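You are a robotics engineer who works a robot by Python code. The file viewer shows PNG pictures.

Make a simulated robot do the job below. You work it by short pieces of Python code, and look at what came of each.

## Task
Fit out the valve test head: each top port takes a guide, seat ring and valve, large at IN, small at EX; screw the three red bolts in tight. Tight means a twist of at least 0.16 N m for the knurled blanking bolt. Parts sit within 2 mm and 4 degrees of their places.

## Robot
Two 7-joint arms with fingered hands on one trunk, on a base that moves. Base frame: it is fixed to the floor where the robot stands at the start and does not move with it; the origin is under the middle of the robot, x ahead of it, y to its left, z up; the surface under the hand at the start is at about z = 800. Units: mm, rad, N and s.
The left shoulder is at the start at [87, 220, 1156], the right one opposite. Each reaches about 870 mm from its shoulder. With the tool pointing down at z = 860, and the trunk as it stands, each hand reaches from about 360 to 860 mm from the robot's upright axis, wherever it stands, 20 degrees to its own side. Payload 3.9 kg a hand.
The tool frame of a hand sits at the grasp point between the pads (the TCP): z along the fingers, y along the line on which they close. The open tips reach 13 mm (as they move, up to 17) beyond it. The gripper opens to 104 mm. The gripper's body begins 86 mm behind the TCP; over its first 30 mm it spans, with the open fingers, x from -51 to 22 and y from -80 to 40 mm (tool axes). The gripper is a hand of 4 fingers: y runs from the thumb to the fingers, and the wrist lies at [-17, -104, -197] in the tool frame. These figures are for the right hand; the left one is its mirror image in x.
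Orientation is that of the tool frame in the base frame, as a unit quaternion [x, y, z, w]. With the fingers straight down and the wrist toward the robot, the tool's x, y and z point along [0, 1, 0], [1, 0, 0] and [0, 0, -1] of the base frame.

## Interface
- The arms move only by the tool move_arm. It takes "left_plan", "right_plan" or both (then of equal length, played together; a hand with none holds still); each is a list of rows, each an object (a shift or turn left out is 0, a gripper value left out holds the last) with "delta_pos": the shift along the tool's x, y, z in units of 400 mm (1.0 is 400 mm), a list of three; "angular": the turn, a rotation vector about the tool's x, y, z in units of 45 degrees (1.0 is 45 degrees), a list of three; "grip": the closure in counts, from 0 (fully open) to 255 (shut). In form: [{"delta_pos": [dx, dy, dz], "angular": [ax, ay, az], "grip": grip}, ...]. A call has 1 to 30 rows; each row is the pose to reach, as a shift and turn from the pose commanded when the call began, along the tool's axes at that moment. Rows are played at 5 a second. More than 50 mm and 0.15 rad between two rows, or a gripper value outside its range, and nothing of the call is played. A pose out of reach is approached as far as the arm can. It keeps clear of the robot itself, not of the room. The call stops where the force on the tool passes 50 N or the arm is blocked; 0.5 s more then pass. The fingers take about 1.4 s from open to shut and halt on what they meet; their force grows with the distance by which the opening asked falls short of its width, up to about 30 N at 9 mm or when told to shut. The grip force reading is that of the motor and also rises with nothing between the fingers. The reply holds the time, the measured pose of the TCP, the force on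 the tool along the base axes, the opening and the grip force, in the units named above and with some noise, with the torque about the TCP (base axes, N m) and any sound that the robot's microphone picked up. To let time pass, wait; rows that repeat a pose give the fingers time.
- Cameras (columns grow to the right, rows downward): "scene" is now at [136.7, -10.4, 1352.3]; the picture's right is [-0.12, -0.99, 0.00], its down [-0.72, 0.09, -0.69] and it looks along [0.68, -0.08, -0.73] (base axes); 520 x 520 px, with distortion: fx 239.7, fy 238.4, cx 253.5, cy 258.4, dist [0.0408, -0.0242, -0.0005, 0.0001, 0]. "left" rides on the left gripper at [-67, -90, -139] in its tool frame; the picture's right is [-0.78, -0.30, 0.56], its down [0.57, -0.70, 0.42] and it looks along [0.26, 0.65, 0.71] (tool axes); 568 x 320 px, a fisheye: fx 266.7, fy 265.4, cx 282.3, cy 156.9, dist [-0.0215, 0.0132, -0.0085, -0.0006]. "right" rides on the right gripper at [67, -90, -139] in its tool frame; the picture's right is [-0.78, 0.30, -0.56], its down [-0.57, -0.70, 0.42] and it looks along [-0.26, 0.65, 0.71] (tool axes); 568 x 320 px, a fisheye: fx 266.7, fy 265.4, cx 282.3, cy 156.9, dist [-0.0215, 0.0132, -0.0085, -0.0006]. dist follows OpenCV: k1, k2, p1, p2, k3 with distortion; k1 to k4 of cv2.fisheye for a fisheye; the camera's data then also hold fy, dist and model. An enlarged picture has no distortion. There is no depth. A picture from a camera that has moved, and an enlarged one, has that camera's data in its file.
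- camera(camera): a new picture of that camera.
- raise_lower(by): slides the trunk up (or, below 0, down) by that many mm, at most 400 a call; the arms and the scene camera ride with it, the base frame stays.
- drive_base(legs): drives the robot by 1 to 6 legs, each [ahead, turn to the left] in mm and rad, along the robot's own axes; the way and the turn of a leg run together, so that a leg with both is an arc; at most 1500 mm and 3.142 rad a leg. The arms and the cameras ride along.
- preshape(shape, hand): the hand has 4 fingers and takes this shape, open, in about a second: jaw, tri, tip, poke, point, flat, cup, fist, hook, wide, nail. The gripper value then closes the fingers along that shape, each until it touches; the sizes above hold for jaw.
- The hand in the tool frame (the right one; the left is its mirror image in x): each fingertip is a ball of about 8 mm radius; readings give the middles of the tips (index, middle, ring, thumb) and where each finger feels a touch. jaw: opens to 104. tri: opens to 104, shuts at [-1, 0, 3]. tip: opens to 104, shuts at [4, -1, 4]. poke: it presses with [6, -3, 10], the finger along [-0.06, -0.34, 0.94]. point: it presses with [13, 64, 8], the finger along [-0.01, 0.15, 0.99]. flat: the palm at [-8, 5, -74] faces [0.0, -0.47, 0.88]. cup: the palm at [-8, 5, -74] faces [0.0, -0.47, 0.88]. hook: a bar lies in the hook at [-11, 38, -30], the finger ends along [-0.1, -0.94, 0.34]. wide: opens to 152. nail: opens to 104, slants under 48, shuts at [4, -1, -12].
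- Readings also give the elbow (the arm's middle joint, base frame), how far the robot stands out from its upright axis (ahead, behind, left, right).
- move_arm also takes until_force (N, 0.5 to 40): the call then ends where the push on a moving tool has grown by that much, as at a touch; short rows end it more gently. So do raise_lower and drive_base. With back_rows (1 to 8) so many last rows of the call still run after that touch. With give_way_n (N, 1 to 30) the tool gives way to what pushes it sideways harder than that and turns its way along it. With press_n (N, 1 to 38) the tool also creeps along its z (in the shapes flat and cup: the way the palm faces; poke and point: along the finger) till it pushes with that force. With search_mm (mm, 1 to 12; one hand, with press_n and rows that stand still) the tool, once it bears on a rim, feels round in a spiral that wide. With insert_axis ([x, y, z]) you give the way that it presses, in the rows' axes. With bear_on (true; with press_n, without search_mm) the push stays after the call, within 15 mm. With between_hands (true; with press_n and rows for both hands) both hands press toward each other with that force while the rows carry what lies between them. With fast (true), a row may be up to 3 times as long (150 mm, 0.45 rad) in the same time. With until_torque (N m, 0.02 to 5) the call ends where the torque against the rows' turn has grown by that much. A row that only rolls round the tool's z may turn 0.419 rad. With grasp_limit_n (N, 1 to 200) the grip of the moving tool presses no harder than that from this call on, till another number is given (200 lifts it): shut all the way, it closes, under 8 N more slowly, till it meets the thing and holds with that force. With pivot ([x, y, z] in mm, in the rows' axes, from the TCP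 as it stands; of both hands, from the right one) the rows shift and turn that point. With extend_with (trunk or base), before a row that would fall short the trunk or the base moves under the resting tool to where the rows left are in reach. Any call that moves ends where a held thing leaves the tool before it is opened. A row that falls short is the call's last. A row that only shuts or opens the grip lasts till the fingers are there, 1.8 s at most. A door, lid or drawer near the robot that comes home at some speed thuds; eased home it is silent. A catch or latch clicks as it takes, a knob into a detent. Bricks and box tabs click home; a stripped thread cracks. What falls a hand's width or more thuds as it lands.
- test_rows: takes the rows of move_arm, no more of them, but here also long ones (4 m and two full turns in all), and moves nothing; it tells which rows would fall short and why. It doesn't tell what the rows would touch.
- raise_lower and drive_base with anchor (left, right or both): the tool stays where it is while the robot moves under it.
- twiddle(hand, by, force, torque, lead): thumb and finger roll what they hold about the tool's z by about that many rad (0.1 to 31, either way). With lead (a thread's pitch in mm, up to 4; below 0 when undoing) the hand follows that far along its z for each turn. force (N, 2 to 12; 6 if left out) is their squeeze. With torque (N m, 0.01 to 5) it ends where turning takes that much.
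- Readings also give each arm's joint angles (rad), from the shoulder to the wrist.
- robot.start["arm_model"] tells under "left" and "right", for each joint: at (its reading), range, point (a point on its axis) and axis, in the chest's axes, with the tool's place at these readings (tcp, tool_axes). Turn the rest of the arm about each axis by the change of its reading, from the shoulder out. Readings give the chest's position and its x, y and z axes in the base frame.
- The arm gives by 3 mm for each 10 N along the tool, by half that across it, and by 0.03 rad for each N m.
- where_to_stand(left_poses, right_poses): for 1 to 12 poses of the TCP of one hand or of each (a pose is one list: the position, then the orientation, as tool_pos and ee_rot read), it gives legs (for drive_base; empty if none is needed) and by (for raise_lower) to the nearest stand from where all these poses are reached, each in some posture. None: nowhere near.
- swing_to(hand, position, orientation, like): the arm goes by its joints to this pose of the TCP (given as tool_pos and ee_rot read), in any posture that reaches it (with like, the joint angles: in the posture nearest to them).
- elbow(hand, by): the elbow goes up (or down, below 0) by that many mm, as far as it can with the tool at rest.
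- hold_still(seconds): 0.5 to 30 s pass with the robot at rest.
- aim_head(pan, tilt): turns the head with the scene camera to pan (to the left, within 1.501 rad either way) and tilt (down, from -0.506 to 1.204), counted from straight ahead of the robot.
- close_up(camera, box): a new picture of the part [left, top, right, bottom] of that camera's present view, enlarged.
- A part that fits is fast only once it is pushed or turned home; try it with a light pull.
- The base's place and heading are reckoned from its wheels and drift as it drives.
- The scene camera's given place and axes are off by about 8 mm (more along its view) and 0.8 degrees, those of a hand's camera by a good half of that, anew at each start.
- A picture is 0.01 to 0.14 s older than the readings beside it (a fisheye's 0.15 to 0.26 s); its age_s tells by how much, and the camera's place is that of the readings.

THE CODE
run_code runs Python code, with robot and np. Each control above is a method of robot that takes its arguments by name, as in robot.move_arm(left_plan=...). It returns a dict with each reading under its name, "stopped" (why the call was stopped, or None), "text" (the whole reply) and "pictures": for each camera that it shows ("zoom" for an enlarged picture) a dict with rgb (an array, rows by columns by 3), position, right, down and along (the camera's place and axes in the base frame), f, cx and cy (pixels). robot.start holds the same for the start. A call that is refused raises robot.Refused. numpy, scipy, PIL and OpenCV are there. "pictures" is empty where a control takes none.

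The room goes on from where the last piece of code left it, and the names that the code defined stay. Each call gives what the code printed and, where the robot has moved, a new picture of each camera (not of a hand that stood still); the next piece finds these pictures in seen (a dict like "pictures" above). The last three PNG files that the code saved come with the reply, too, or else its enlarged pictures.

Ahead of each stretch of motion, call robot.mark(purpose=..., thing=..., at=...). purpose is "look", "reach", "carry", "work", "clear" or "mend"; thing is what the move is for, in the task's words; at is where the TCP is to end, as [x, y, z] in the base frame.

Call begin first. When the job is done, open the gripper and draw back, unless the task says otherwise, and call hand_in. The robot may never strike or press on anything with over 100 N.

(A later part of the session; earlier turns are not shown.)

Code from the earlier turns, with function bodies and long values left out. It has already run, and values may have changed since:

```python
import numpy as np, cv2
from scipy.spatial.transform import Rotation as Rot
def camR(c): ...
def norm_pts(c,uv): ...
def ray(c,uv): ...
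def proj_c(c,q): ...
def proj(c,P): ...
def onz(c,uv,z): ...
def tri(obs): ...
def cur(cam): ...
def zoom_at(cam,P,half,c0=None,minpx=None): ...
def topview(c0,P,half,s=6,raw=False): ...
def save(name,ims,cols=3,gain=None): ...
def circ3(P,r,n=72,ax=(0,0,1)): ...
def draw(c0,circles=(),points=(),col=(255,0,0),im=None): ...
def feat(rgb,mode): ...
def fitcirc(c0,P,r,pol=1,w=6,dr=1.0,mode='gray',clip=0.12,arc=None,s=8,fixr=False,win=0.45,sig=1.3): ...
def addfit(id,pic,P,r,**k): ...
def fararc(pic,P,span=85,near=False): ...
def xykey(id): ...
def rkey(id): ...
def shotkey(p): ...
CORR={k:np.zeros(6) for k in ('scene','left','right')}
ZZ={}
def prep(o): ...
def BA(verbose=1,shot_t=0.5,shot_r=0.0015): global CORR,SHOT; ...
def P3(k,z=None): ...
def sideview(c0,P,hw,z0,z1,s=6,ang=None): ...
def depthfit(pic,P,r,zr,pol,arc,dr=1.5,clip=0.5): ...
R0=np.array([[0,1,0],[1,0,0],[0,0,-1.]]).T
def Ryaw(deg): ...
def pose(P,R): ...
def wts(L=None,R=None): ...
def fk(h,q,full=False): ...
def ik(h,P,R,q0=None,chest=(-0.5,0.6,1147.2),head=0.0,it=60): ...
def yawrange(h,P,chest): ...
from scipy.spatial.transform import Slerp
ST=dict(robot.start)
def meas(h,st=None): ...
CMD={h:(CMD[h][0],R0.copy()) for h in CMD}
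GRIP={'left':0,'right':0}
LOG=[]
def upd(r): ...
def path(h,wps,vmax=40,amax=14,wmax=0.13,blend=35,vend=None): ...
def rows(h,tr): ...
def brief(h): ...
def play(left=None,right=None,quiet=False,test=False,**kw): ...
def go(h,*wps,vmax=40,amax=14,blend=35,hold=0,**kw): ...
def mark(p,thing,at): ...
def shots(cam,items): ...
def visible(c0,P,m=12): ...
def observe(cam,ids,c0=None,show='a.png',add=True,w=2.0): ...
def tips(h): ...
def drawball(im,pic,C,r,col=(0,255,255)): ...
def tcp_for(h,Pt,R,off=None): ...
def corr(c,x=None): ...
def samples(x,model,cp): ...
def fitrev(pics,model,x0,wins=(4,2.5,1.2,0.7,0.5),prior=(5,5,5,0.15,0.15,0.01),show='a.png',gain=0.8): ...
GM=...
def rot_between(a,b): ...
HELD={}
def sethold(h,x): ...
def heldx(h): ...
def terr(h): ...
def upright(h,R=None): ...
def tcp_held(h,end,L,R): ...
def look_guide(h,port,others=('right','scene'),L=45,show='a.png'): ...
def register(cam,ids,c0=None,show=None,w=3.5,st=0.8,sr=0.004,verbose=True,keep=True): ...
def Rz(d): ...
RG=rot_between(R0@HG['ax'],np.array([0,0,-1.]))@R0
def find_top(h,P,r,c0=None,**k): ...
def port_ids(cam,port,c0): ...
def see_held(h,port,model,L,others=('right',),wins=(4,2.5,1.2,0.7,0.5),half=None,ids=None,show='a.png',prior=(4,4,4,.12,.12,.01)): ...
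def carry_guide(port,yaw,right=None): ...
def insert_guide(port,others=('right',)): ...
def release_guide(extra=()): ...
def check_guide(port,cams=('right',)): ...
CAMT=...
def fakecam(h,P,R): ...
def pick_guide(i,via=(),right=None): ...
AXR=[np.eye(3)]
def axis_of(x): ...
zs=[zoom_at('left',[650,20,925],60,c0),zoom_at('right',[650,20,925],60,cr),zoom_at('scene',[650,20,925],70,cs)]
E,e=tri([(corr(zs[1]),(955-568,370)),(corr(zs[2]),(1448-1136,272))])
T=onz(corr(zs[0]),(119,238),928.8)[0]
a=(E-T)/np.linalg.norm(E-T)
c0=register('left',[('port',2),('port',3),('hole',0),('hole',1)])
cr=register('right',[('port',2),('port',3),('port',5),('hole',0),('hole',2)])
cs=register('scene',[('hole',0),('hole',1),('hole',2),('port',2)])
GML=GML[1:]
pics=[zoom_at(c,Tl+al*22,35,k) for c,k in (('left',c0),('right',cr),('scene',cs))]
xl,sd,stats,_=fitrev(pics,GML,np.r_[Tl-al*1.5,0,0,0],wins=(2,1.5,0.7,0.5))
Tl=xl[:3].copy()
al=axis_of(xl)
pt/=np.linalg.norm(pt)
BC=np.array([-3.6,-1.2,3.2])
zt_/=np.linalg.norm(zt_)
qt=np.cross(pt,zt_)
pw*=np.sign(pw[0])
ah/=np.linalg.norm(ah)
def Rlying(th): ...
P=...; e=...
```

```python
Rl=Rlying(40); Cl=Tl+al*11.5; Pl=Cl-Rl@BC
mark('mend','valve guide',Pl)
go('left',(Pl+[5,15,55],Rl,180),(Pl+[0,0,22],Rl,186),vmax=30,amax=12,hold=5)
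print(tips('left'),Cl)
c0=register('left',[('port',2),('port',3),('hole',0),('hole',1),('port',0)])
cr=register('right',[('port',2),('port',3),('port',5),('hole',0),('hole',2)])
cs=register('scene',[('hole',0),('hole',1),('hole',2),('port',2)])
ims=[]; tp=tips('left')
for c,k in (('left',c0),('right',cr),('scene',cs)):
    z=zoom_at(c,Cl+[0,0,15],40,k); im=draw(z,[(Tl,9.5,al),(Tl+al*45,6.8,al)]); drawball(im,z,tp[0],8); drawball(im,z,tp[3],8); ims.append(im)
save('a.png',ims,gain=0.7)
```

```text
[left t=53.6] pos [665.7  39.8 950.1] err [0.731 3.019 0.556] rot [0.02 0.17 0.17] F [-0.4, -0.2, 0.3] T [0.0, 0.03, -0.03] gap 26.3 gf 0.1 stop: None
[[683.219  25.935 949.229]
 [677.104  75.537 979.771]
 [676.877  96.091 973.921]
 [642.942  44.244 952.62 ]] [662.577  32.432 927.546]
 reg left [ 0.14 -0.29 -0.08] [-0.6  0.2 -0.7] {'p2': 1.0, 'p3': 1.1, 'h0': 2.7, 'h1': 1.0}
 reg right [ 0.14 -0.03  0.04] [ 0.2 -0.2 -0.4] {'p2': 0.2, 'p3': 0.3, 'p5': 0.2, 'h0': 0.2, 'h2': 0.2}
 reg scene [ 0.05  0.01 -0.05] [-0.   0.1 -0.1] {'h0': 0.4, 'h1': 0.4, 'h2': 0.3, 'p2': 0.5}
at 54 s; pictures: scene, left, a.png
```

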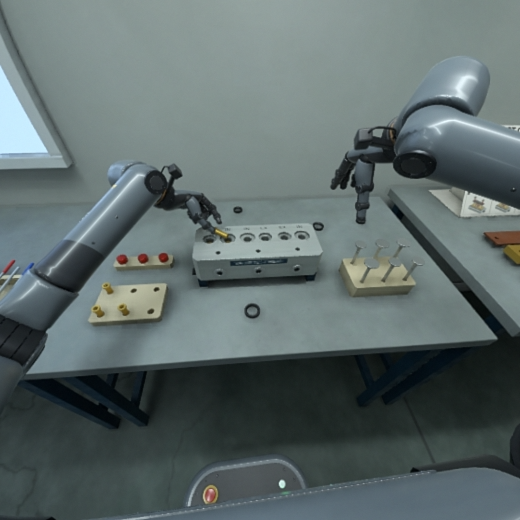

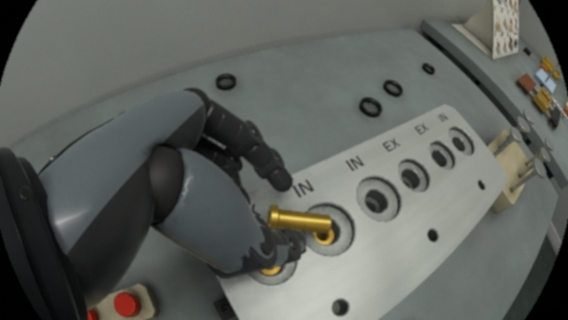

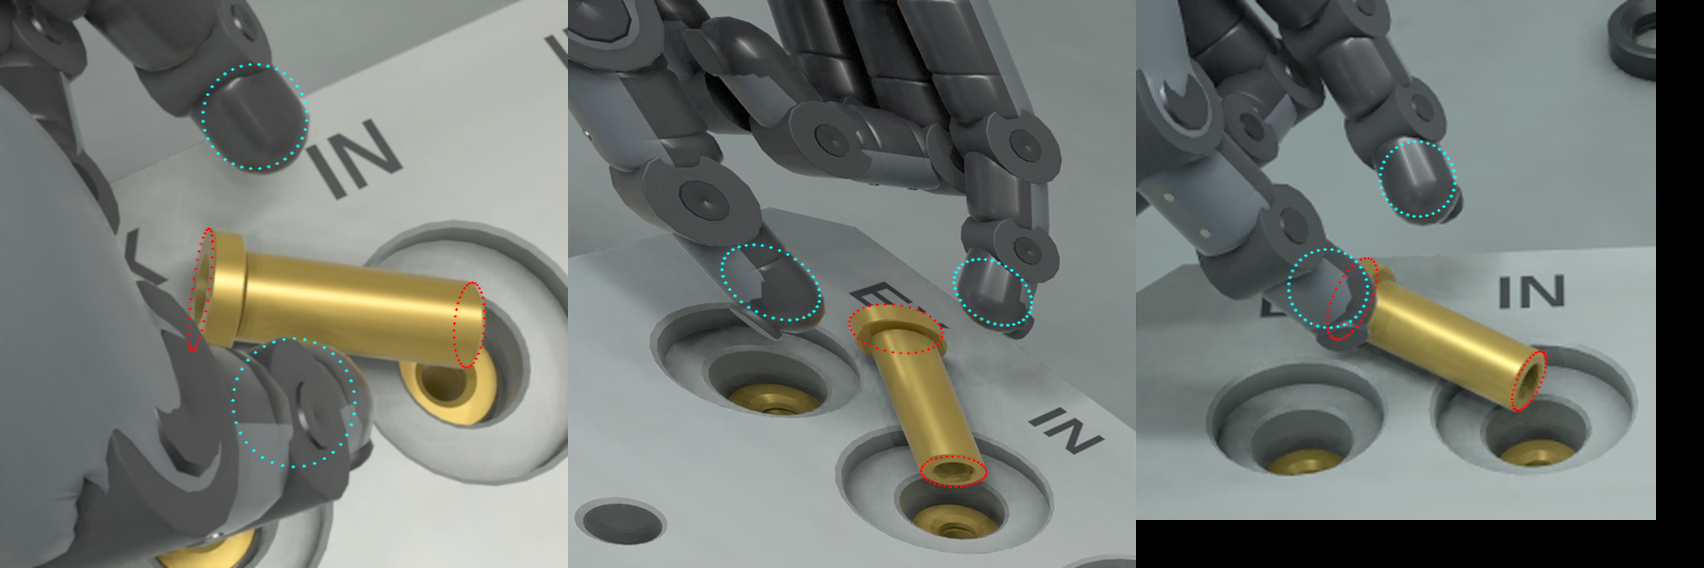

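```python
def true_pt(c0,P):
    a=corr(c0,CORR[c0['cam']]); b=corr(c0)
    return b['position']+camR(b)@camR(a).T@(np.array(P)-a['position'])
Cl=Tl+al*11; now=true_pt(c0,meas('left')[0]+Rl@BC); d=Cl-now; print('pinch centre now',now,'to go',d)
P=CMD['left'][0]
tr=[(P+[d[0]*f,d[1]*f,z],Rl,g) for f,z,g in ((0.6,-4,196),(1,-9,202),(1,-14,204),(1,-18,204),(1,d[2]+2,204),(1,d[2],204),(1,d[2]-1.5,204),(1,d[2]-1.5,204))]
r=play(left=tr,until_force=2.5)
print(tips('left')[[0,3]],Cl)
upd(robot.hold_still(seconds=0.5)); brief('left')
cr=register('right',[('port',2),('port',3),('port',5),('hole',0),('hole',2)],verbose=False)
cs=register('scene',[('hole',0),('hole',1),('hole',2),('port',2)],verbose=False)
c0=register('left',[('port',2),('port',3),('hole',0),('hole',1)])
def views(C,half,circles=(),cams=None,name='a.png',h='left'):
    ims=[]; tp=tips(h)
    for c in cams or ('left','right','scene'):
        k=cur(c); z=zoom_at(c,C,half,k); im=draw(z,circles); drawball(im,z,tp[0],8); drawball(im,z,tp[3],8); ims.append(im)
    save(name,ims,gain=0.7)
views(Cl,32,[(Tl,9.5,al),(Tl+al*45,6.8,al)])
print('pinch centre now',true_pt(c0,meas('left')[0]+Rl@BC))
```

```text
pinch centre now [663.861  36.775 950.557] to go [ -1.007  -3.93  -22.955]
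[left t=55.3] pos [664.2  34.8 933. ] err [0. 0. 0.] rot [0. 0. 0.] F [-0.4, 0.4, 1.0] T [-0.01, 0.0, 0.0] gap 21.2 gf 0.0 stop: stopped in row 6 (left hand): the force on the tool changed by as much as was asked; the commanded pose now lies on the row's line, as far along as the tool got
[[678.843  22.039 931.579]
 [645.526  37.727 934.715]] [662.855  32.844 927.602]
[left t=55.8] pos [664.9  35.3 931.4] err [ 0.7  0.5 -1.6] rot [ 0.01  0.15 -0.05] F [-0.5, -0.7, 0.8] T [-0.03, -0.02, 0.01] gap 21.2 gf 0.1 stop: None
 reg left [ 0.17 -0.27  0.05] [-0.5  0.3  0.8] {'p2': 0.7, 'p3': 1.0, 'h0': 2.6, 'h1': 0.9}
pinch centre now [663.691  31.66  930.633]
at 56 s; pictures: scene, left, a.png
```

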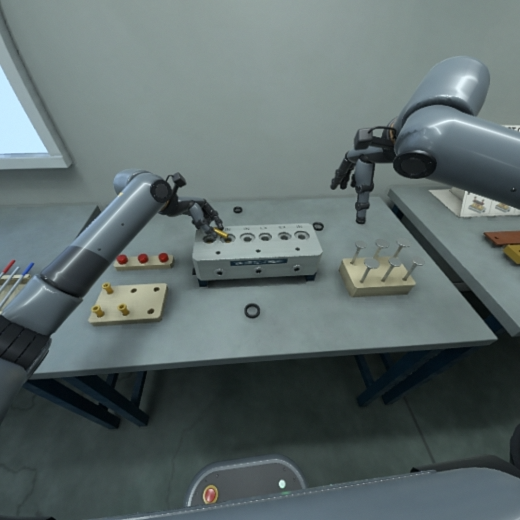

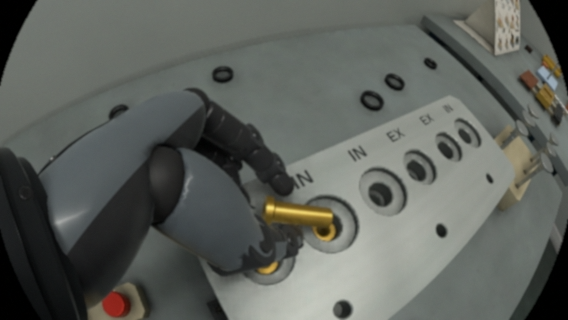

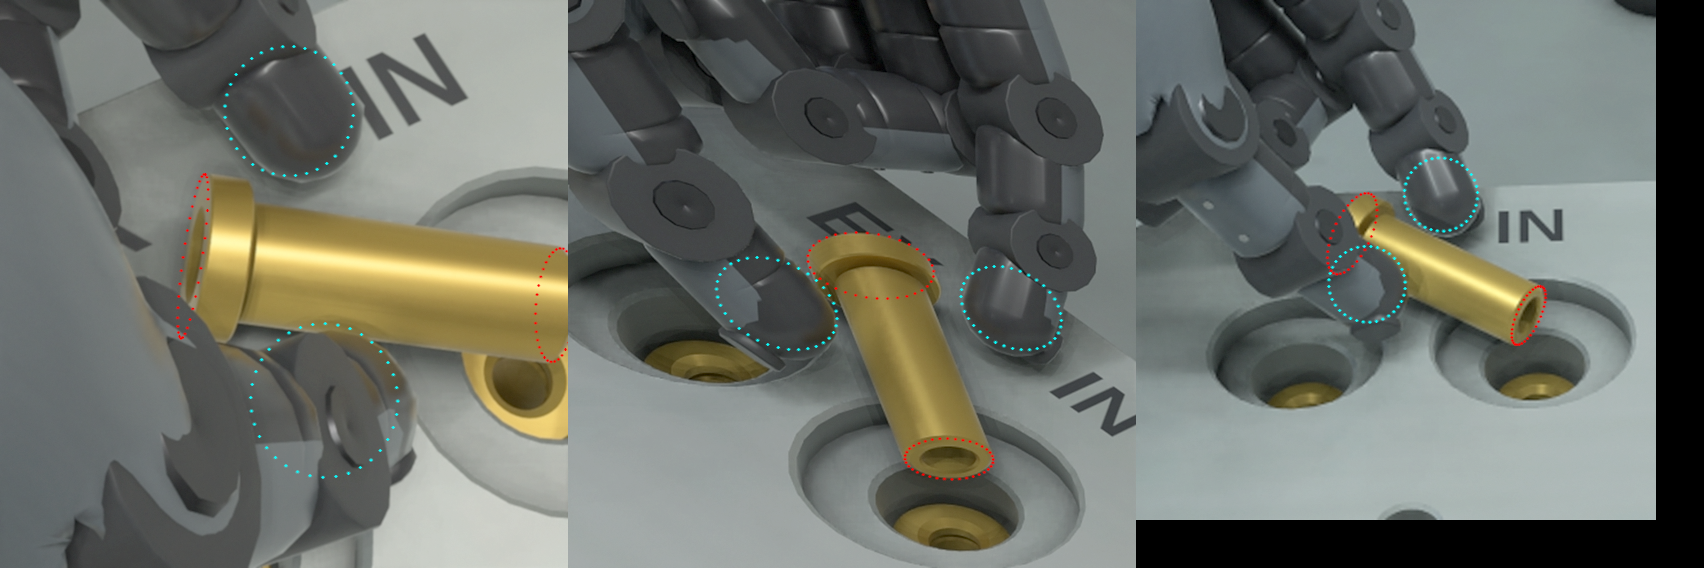

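```python
print(ST.get('left_touch'),LOG[-1].get('left_touch'))
P=CMD['left'][0]; CMD['left']=(P,Rl)
tr=[(P+[-0.5,0.7,-z],Rl,204) for z in (1.5,3,3.6,3.6,3.6)]
r=play(left=tr,until_force=7); print(r.get('left_touch'),tips('left')[[0,3]])
P=CMD['left'][0]
r=play(left=[(P,CMD['left'][1],255)]*4,grasp_limit_n=8)
def touches(h):
    P,R=meas(h); return [None if t is None else (P+R@np.array(t)) for t in (LOG[-1].get(h+'_touch') or [None]*4)]
print(ST['left_fingertips'],r.get('left_touch')); print(tips('left')[[0,3]],touches('left'))
cr=register('right',[('port',2),('port',3),('port',5),('hole',0),('hole',2)],verbose=False)
cs=register('scene',[('hole',0),('hole',1),('hole',2),('port',2)],verbose=False)
c0=register('left',[('port',2),('port',3),('hole',0),('hole',1)])
views(Cl,32,[(Tl,9.5,al),(Tl+al*45,6.8,al)])
```

```text
[[-4.4, 18.9, 13.4], None, None, None] [[-4.4, 18.9, 13.4], None, None, None]
[left t=57.1] pos [663.   35.2 932.3] err [-0.7 -0.3  2.9] rot [-0.27 -0.2   0.25] F [2.1, -1.1, 6.2] T [-0.07, -0.08, 0.01] gap 23.4 gf 0.0 stop: None
[[-3.6, 19.9, 13.4], None, None, None] [[678.388  22.461 930.96 ]
 [644.318  38.127 933.928]]
[left t=59.2] pos [663.2  35.9 930.9] err [-0.5  0.4  1.5] rot [-0.22  0.15  0.29] F [0.6, 0.4, 3.7] T [-0.01, -0.02, 0.01] gap 5.5 gf 7.6 stop: None
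[[-7.5, 10.3, 5.3], [10.8, -3.0, -56.7], [30.2, -5.5, -63.4], [1.4, -13.0, 4.1]] [[-4.5, 6.1, 4.9], None, None, [-1.8, -8.2, 4.9]]
[[670.847  24.494 929.539]
 [649.711  37.79  929.402]] [array([667.196,  28.087, 928.79 ]), None, None, array([653.797,  33.666, 929.856])]
 reg left [ 0.15 -0.17 -0.02] [0.9 0.3 0.6] {'p2': 0.6, 'p3': 0.8, 'h0': 2.6, 'h1': 1.4}
at 59 s; pictures: scene, left, a.png
```

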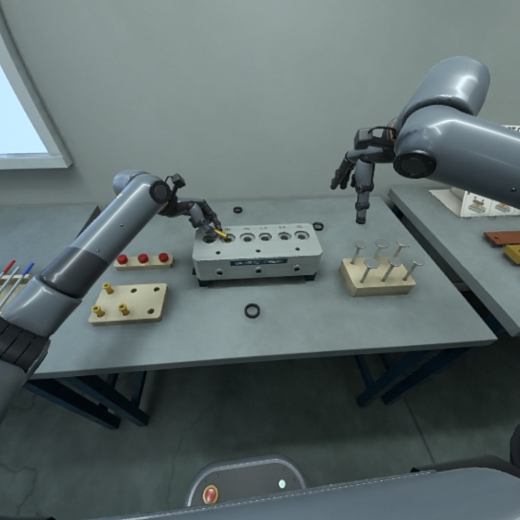

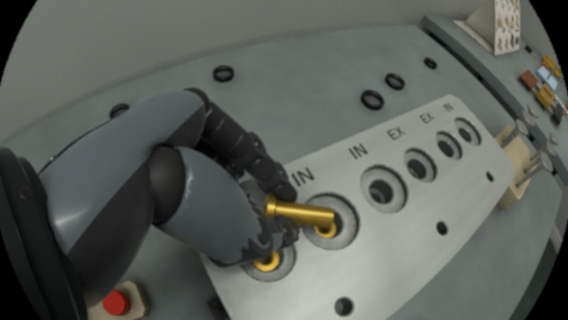

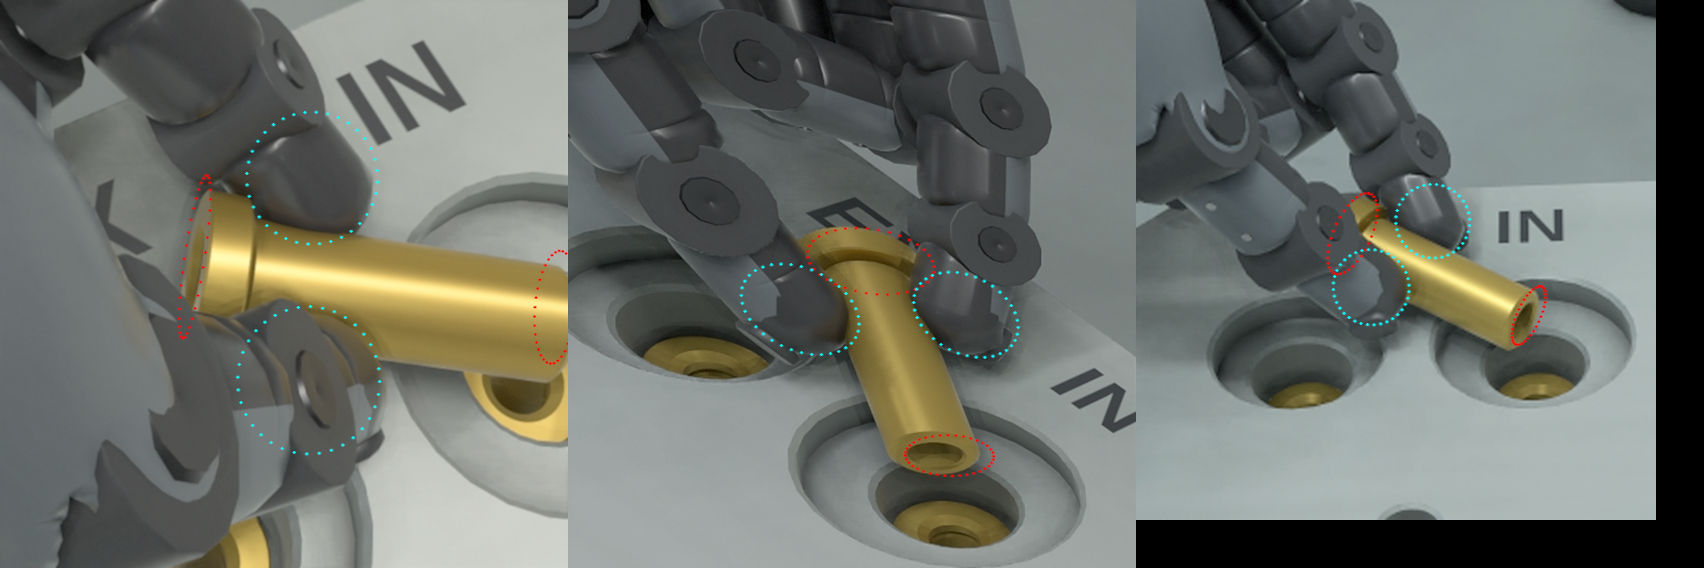

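```python
print('surface by touch',np.array([664.9,35.3,931.4])+Rl@np.array([-4.4,18.9,13.4]))
P,R=CMD['left']
r=play(left=[(P+[0,0,z],R,255) for z in (2,5,9,13,16,17,17,17,17)])
print(ST['left_fingertips'],r.get('left_touch')); print(tips('left')[[0,3]],touches('left'))
cr=register('right',[('port',2),('port',3),('port',5),('hole',0),('hole',2)],verbose=False)
cs=register('scene',[('hole',0),('hole',1),('hole',2),('port',2)],verbose=False)
c0=register('left',[('port',2),('port',3),('hole',0),('hole',1)])
AXR[0]=rot_between(np.array([0,0,-1.]),al)
T0=Tl+[-1.5,1,15]
pics=[zoom_at(c,T0+al*20,35,k) for c,k in (('left',c0),('right',cr),('scene',cs))]
xl,sd,stats,_=fitrev(pics,GML,np.r_[T0,0,0,0],wins=(4,2,1.5,0.7,0.5))
T1=xl[:3].copy(); a1=axis_of(xl); AXR[0]=np.eye(3); print(T1,a1,stats)
Pm=meas('left')[0]; HELD['left']=dict(top=R.T@(T1-Pm),ax=R.T@a1); print(HELD)
tp=np.array(ST['left_fingertips'])[[0,3]]; n=np.cross(tp[0]-tp[1],HELD['left']['ax']); n/=np.linalg.norm(n)
print('axis off pinch line',(HELD['left']['top']-tp.mean(0))@n,R@n,'s of pinch',(tp.mean(0)-HELD['left']['top'])@HELD['left']['ax'])
```

```text
surface by touch [678.475  19.546 920.279]
[left t=61.1] pos [663.   34.  945.1] err [-0.7 -1.5 -1.3] rot [0.18 0.15 0.15] F [0.3, -1.1, -0.8] T [-0.01, 0.0, 0.02] gap 5.6 gf 4.2 stop: None
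[[-7.5, 10.3, 5.3], [10.8, -3.4, -54.7], [30.4, -5.8, -60.5], [0.7, -14.2, 3.2]] [[-5.2, 4.9, 4.4], None, None, [-1.2, -6.6, 4.5]]
[[670.617  22.584 943.659]
 [648.593  36.19  944.967]] [array([665.932,  26.218, 943.979]), None, None, array([655.279,  32.106, 943.67 ])]
 reg left [ 0.24 -0.34  0.03] [-0.5 -0.   0.2] {'p2': 0.9, 'p3': 0.9, 'h0': 2.6, 'h1': 1.1}
[667.184  40.649 943.291] [-0.504 -0.836 -0.219] ['33/84', '52/84', '48/84']
{'left': {'top': array([ 6.66 ,  2.679, -3.669]), 'ax': array([-0.56 , -0.231,  0.796])}}
axis off pinch line 3.939611489580368 [ 0.077  0.209 -0.975] s of pinch 13.003419715341678
at 61 s; pictures: scene, left, a.png
```

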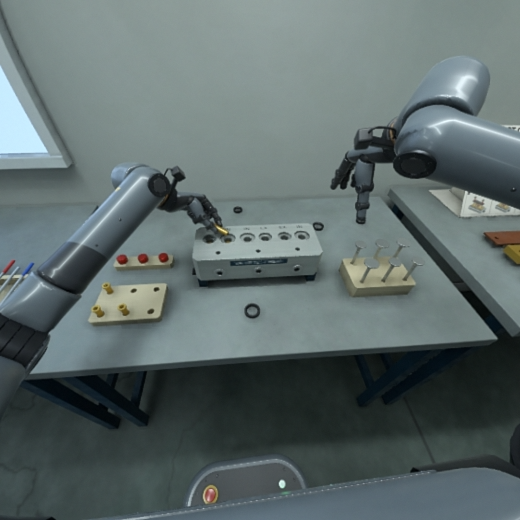

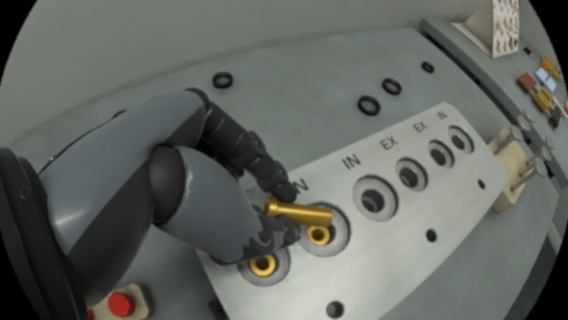

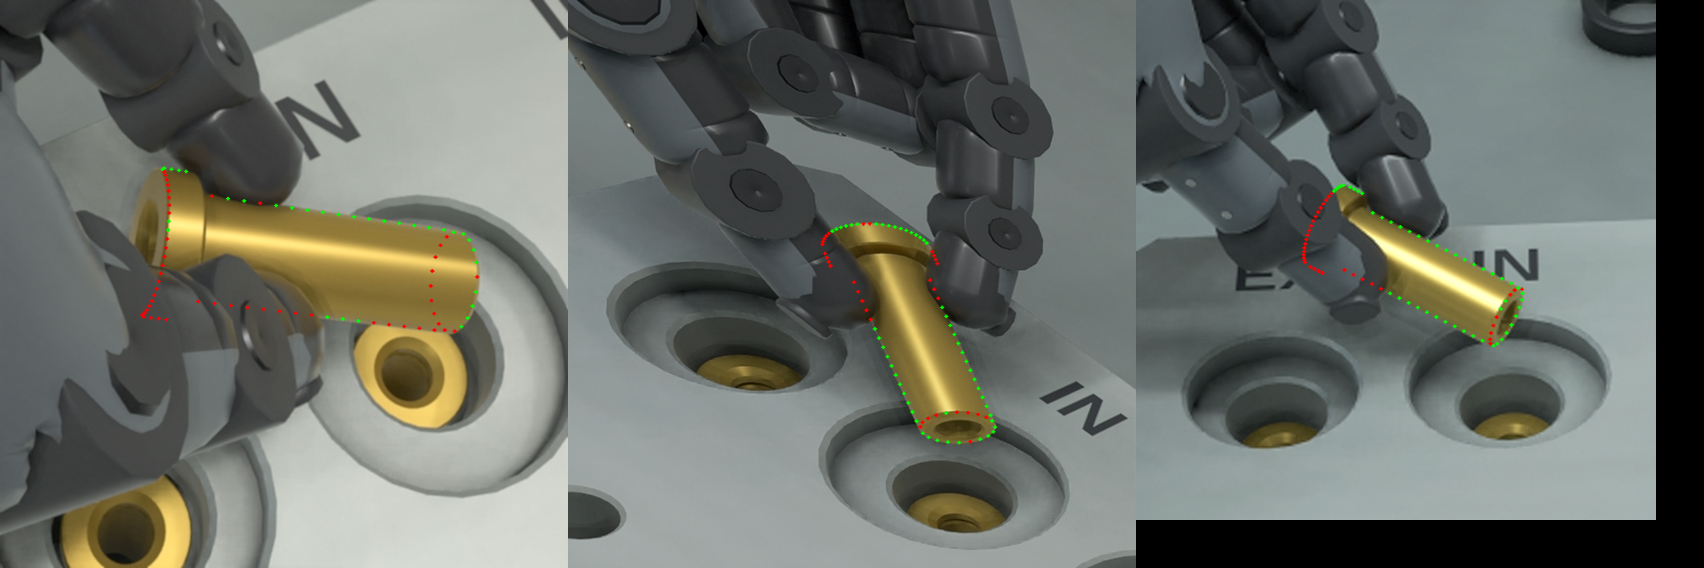

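```python
r=upd(robot.hold_still(seconds=0.8)); brief('left'); print(ST['left_fingertips'],r.get('left_touch'))
def measure_lying(T0,a0,cams=('left','right','scene'),wins=(2,1.5,0.7,0.5)):
    ids={'right':[('port',2),('port',3),('port',5),('hole',0),('hole',2)],'scene':[('hole',0),('hole',1),('hole',2),('port',3)],'left':[('port',2),('port',3),('hole',1)]}
    ks=[register(c,ids[c],verbose=False) for c in cams]
    AXR[0]=rot_between(np.array([0,0,-1.]),a0)
    pics=[zoom_at(c,T0+a0*20,35,k) for c,k in zip(cams,ks)]
    xl,sd,stats,_=fitrev(pics,GML,np.r_[T0,0,0,0],wins=wins)
    T1=xl[:3].copy(); a1=axis_of(xl); AXR[0]=np.eye(3); print(T1,a1,stats)
    R=CMD['left'][1]; Pm=meas('left')[0]; HELD['left']=dict(top=R.T@(T1-Pm),ax=R.T@a1); print(HELD)
    return T1,a1,pics
old=pics[0]
T1,a1,pics=measure_lying(T1,a1)
```

```text
[left t=61.9] pos [663.  34. 945.] err [-0.7 -1.5 -1.4] rot [0.18 0.15 0.15] F [-1.0, 0.4, -0.2] T [0.02, 0.02, 0.02] gap 5.6 gf 3.1 stop: None
[[-7.5, 10.3, 5.3], [10.8, -3.4, -54.7], [30.4, -5.8, -60.5], [0.7, -14.2, 3.2]] [[-5.0, 5.4, 4.9], None, None, [-0.3, -7.6, 5.5]]
[667.399  40.693 943.093] [-0.507 -0.834 -0.216] ['34/84', '53/84', '49/84']
{'left': {'top': array([ 6.772,  2.891, -3.684]), 'ax': array([-0.561, -0.235,  0.793])}}
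at 62 s; pictures: scene, a.png
```

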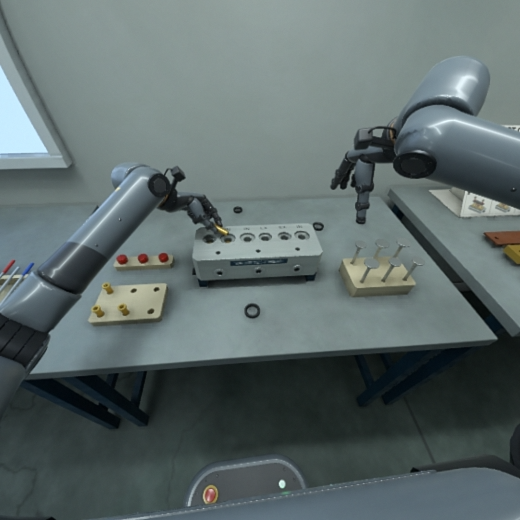

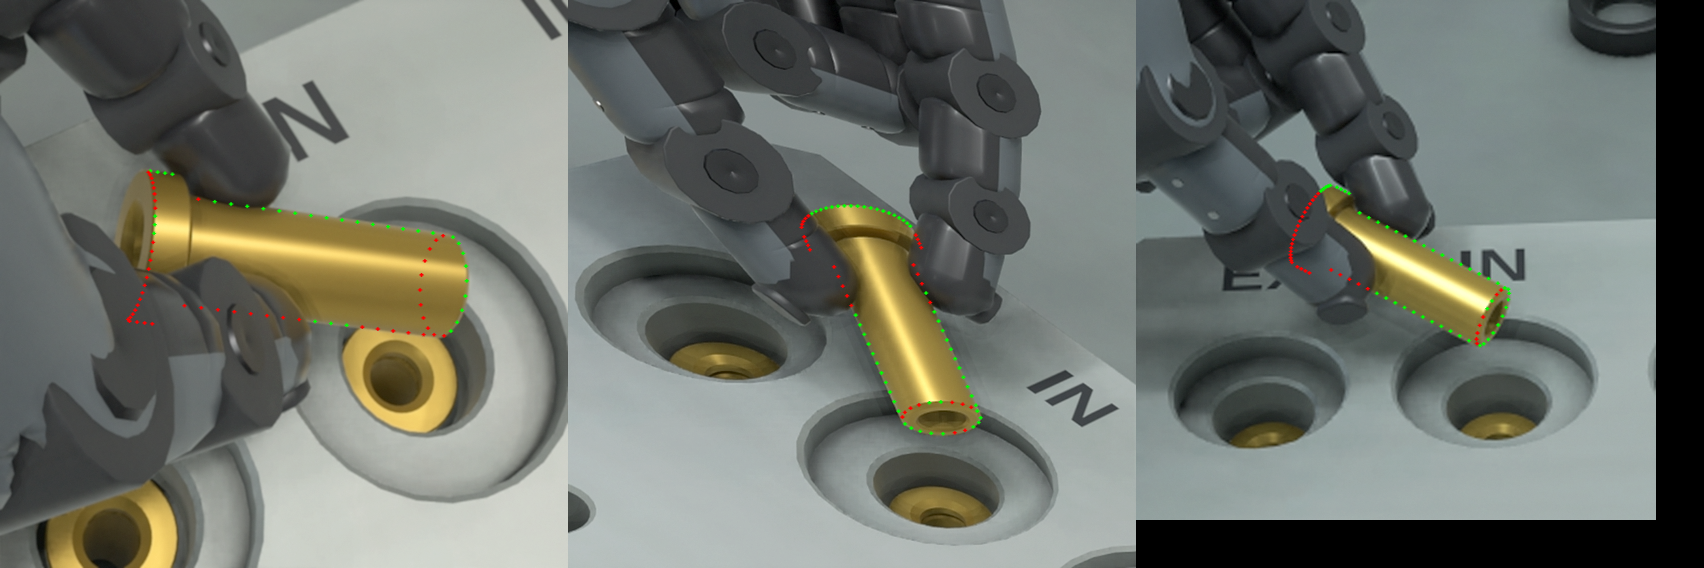

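```python
h='left'; P,R=CMD[h]; Ru=Rz(-12)@upright(h); Et=HELD[h]['top']+HELD[h]['ax']*45
E0=P+R@Et; E1=P3(('port',2))+[0,0,7]
sl=Slerp([0,1],Rot.from_matrix([R,Ru])); n=14; tr=[]
for k in range(1,n+1):
    u=k/n; s=0.5*u+0.5*(3*u*u-2*u**3); Rk=sl(s).as_matrix(); E=E0+(E1-E0)*s+[0,0,4*s*(1-s)*2]
    tr.append((E-Rk@Et,Rk,255))
mark('carry','valve guide',tr[-1][0]-[0,0,30])
print(play(left=tr,test=True))
r=play(left=tr+[tr[-1]]*4); print(r.get('left_touch'))
if not r['stopped']:
    x,stats=see_held('left',2,GM,45,others=('right','scene'),ids={'left':[('port',3),('port',4),('hole',1)],'right':[('port',3),('port',4),('port',5),('hole',2)],'scene':[('hole',2),('port',4),('port',5)]},prior=(4,4,4,.2,.2,.01))
```

```text
every row is in reach
left fingertips at the last pose, as now bent (base frame): [[646.0, -63.0, 957.0], [613.0, -66.0, 1012.0], [613.0, -53.0, 1027.0], [626.0, -46.0, 958.0]]
[left t=65.6] pos [637.6 -54.3 963.6] err [ 0.279 -1.125 -0.343] rot [ 0.1   0.01 -0.11] F [-0.2, 0.4, -0.5] T [-0.03, 0.01, -0.05] gap 5.6 gf 3.8 stop: None
[[-4.3, 5.5, 4.5], None, None, [-1.1, -6.4, 5.1]]
 reg left [ 0.21 -0.09 -0.05] [-0.  -1.  -0.2] {'p3': 0.4, 'p4': 0.2, 'h1': 0.3}
 reg right [0.15 0.   0.03] [ 0.1 -0.3 -0.3] {'p3': 0.2, 'p4': 0.2, 'p5': 0.3, 'h2': 0.1}
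 reg scene [ 0.05 -0.   -0.06] [ 0. -0. -0.] {'h2': 0.3, 'p5': 0.3}
 part [639.714 -52.175 969.512  -0.045  -0.065   0.   ] moved [-0.551 -0.294 -1.493 -0.045 -0.065] ['61/98', '1/98', '41/98'] end-port [-2.283 -4.326  5.303]
at 66 s; pictures: scene, left, a.png
```

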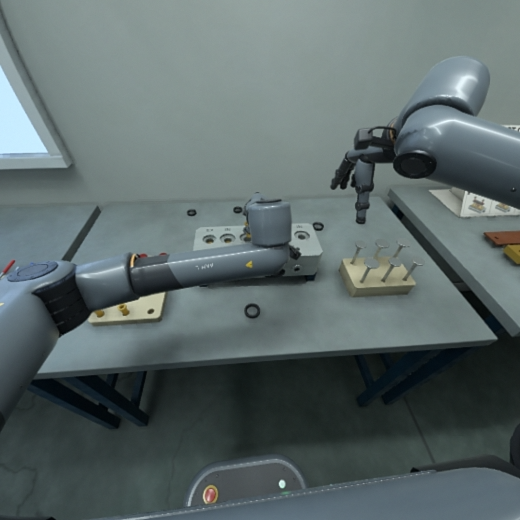

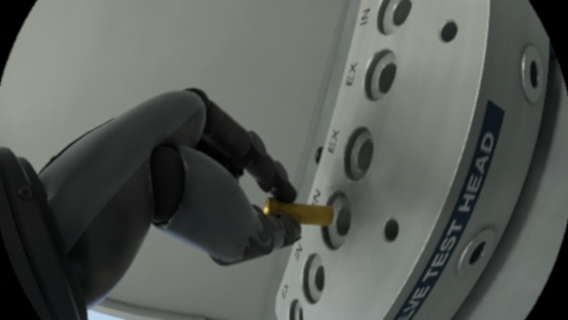

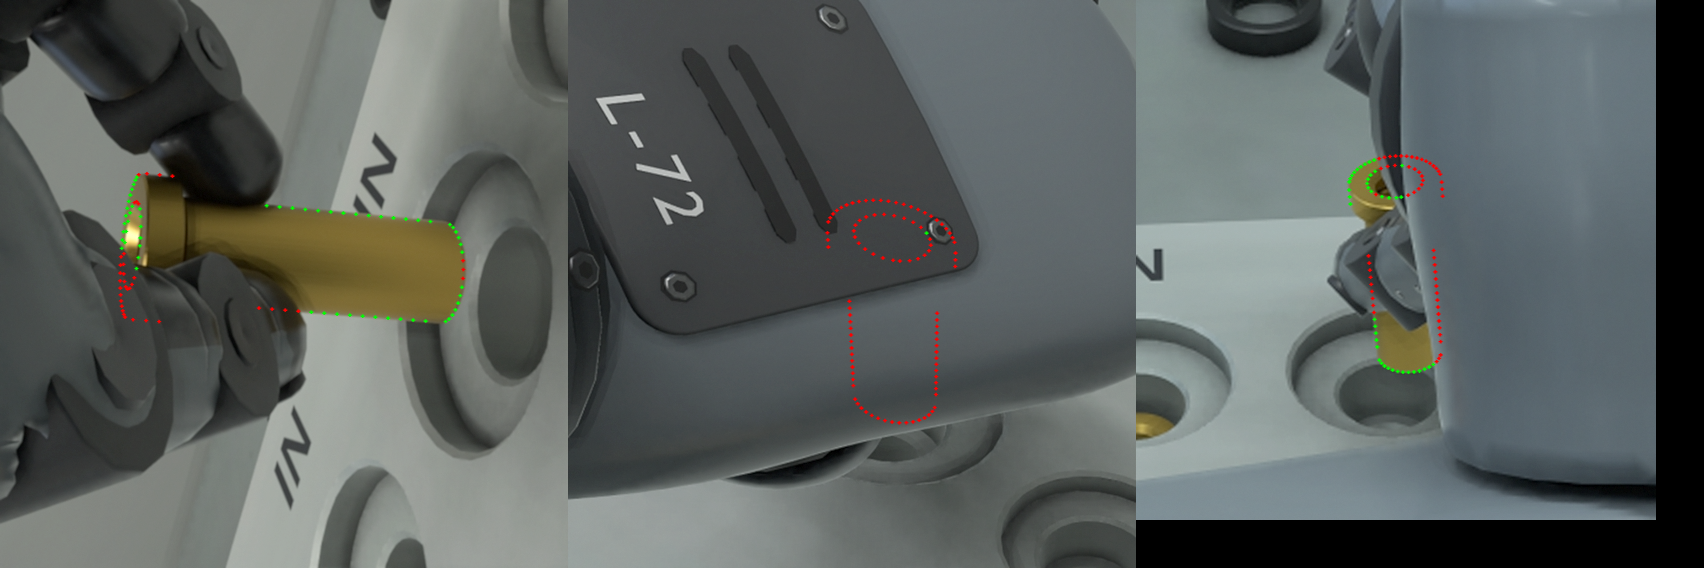

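```python
sethold('left',x); port=2
h='left'; R1=upright(h); Pp=P3(('port',port)); e=terr(h)*[0.7,0.7,0.5]
A=tcp_held(h,Pp+[0,0,1],45,R1)-e; B=tcp_held(h,Pp-[0,0,10],45,R1)-e
go(h,(A,R1),(B,R1),vmax=10,amax=7,blend=4,hold=4)
ids={'left':[('port',3),('port',4),('hole',1)],'scene':[('hole',2),('port',0),('port',5),('port',1)]}
GM2=[dict(t='circ',s=0,r=5.7,arc='all',pol=0,thr=0.15,cap=0.5,w=0.3),GM[1],GM[2],dict(GM[3],s=(18,36))]
x,stats=see_held(h,port,GM2,45,('scene',),wins=(2.5,1.2,0.7,0.5),prior=(2,2,2,.02,.02,.01),ids=ids)
print(tips('left')[[0,3]])
```

```text
held {'top': array([ 5.554,  2.206, -2.866]), 'ax': array([-0.622, -0.243,  0.744])}
[left t=67.3] pos [637.4 -52.1 946. ] err [-0.546 -0.396 -2.395] rot [-0.17 -0.03 -0.12] F [-0.3, 0.1, -0.4] T [-0.03, 0.02, -0.01] gap 5.6 gf 4.0 stop: None
 reg left [ 0.15 -0.11 -0.09] [ 0.5 -0.9 -0.5] {'p3': 0.8, 'p4': 0.5, 'h1': 1.2}
 reg scene [ 0.06  0.01 -0.06] [0. 0. 0.] {'h2': 0.6, 'p0': 0.3, 'p5': 0.5, 'p1': 0.5}
 part [639.488 -50.255 952.576   0.007  -0.012   0.   ] moved [ 0.243  0.11   0.451  0.007 -0.012] ['50/82', '37/82'] end-port [ -0.168  -0.033 -11.768]
[[646.769 -60.202 939.917]
 [627.164 -43.257 940.577]]
at 67 s; pictures: scene, left, a.png
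```

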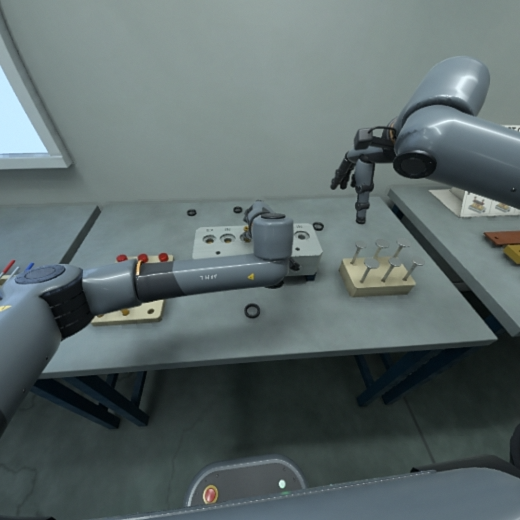

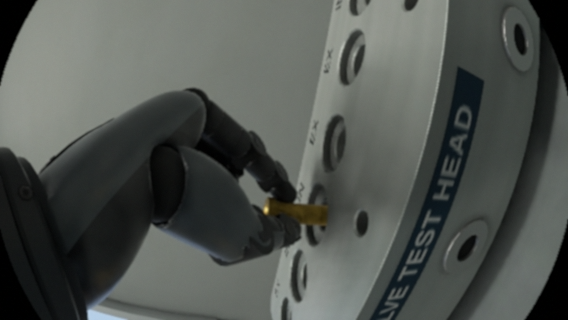

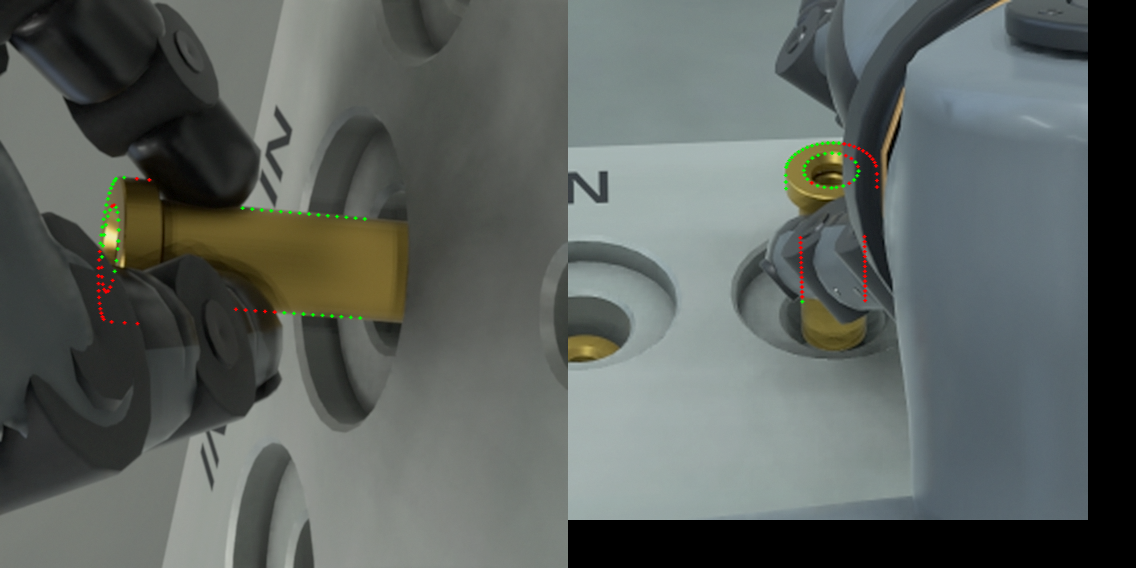

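```python
P,R1=CMD['left']; z0=meas('left')[0][2]
tr=[(P+[0.1,0,-dz],R1,255) for dz in (2.5,5.5,8.5,11,13,14.8,15.5)]
r=play(left=tr+[tr[-1]]*2,until_force=3); print(r.get('left_touch'),'depth',11.8+z0-meas('left')[0][2])
c0=register('left',[('port',3),('port',4),('hole',1)],keep=False); cs=cur('scene')
Pp=P3(('port',2))
save('a.png',[draw(zoom_at(c,Pp+[0,0,10],30,k),[(Pp+[0,0,19],9.5)]) for c,k in (('left',c0),('scene',cs))],gain=0.7)
```

```text
[left t=69.3] pos [638.  -53.5 932.9] err [-0.046 -1.796  0.005] rot [-0.17 -0.03 -0.12] F [0.6, -0.4, -0.1] T [0.04, -0.02, 0.01] gap 6.6 gf 3.2 stop: None
[[-4.7, 5.0, 4.4], None, None, [0.3, -6.9, 5.1]] depth 24.899999999999977
 reg left [ 0.2  -0.07 -0.16] [-0.2 -1.7 -0.2] {'p4': 0.4, 'h1': 2.2}
at 69 s; pictures: scene, left, a.png
```

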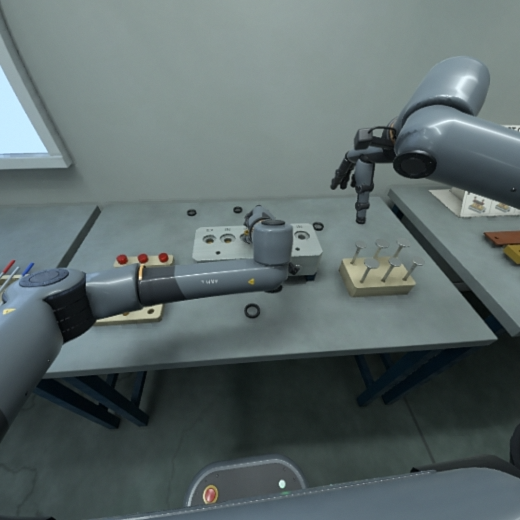

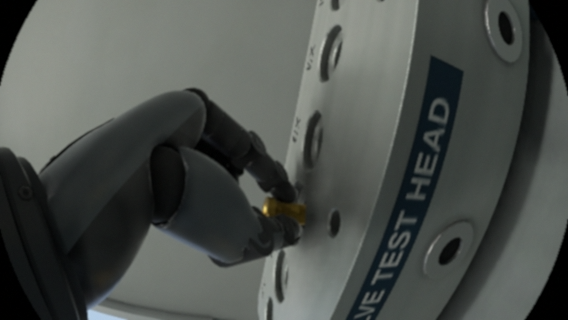

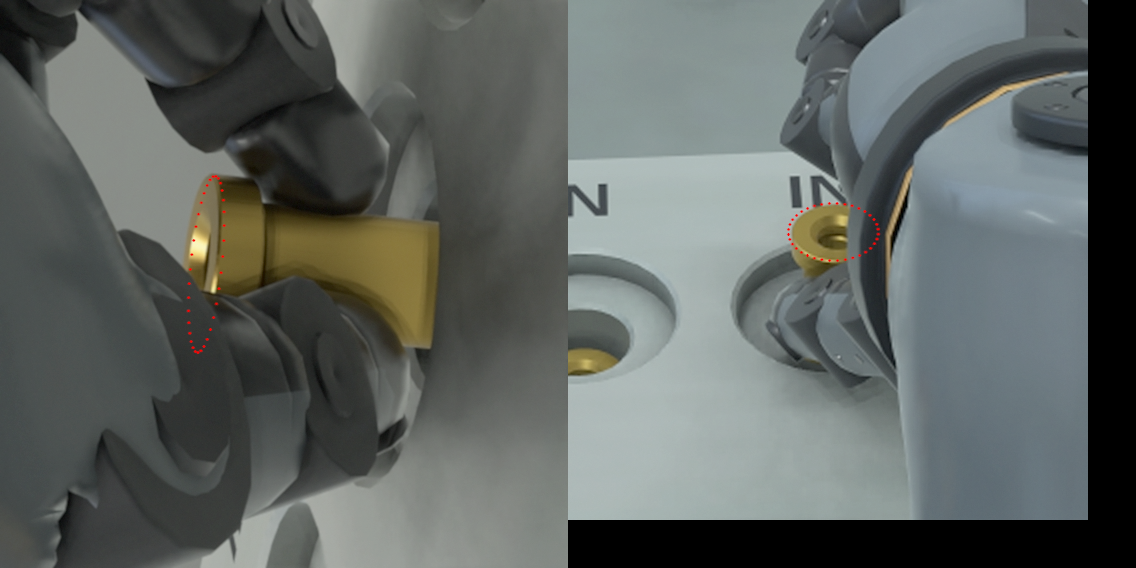

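```python
P,R1=CMD['left']
mark('clear','valve guide',P+[0,0,50])
tr=[(P+[0,0,0.5],R1,215),(P+[0,0,2.5],R1,198),(P+[0,0,5],R1,182),(P+[0,0,9],R1,175),(P+[0,0,18],R1,172),(P+[0,0,30],R1,172),(P+[0,0,40],R1,172)]
r=play(left=tr)
check_guide(2,cams=('scene',))
```

```text
[left t=71.9] pos [636.7 -53.5 972.7] err [-1.346 -1.796 -0.195] rot [-0.17 -0.03 -0.12] F [0.9, -0.4, 0.5] T [0.0, 0.03, 0.02] gap 37.1 gf 0.0 stop: None
at 72 s; pictures: scene, left, b.png
```

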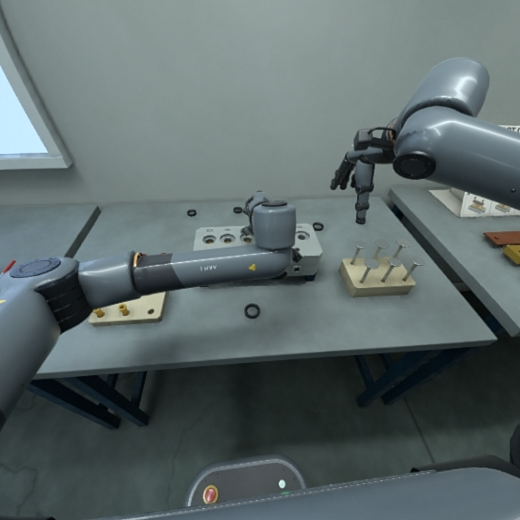

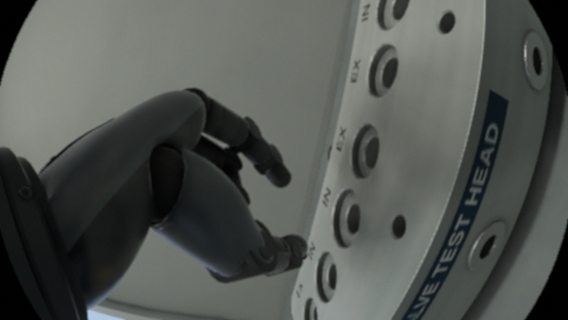

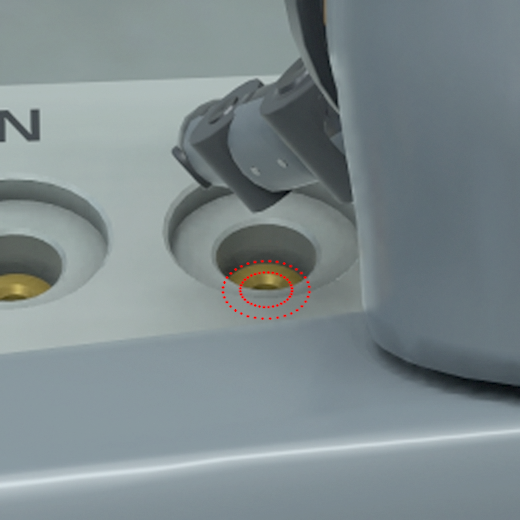

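```python
G=P3(('guide',4))
mark('reach','valve guide',G+[0,0,-6])
tl=path('left',[(np.array([615,90,1005.]),R0),(G+[20,-25,115],R0),(G+[0,0,55],R0)],vmax=42,amax=14,blend=50)
trr=path('right',[((575,-385,1110),Ryaw(45))],vmax=25,amax=8)
print(len(tl),len(trr))
play(left=tl,right=trr)
r=upd(robot.preshape(shape='tri',hand='left')); GRIP['left']=0
print(ST['left_fingertips'],ST['left_finger_gap'])
```

```text
16 10
[left t=75.5] pos [489.1 267.9 903.8] err [-0.825 -1.421 -1.109] rot [-0.08 -0.41  0.32] F [0.1, -0.2, 0.7] T [0.0, 0.0, 0.02] gap 36.5 gf 0.1 stop: None
[right t=75.5] pos [ 572.7 -383.7 1108.8] err [-2.3  1.3 -1.2] rot [ 0.    0.   -0.28] F [0.9, 0.3, -0.6] T [0.02, 0.04, -0.02] gap 103.9 gf 0.0 stop: None
[[-11.8, 58.8, 3.6], [11.8, 53.2, 4.2], [30.7, -7.0, -54.5], [-0.6, -59.4, 1.4]] 93.6
at 77 s; pictures: scene, right, left
```

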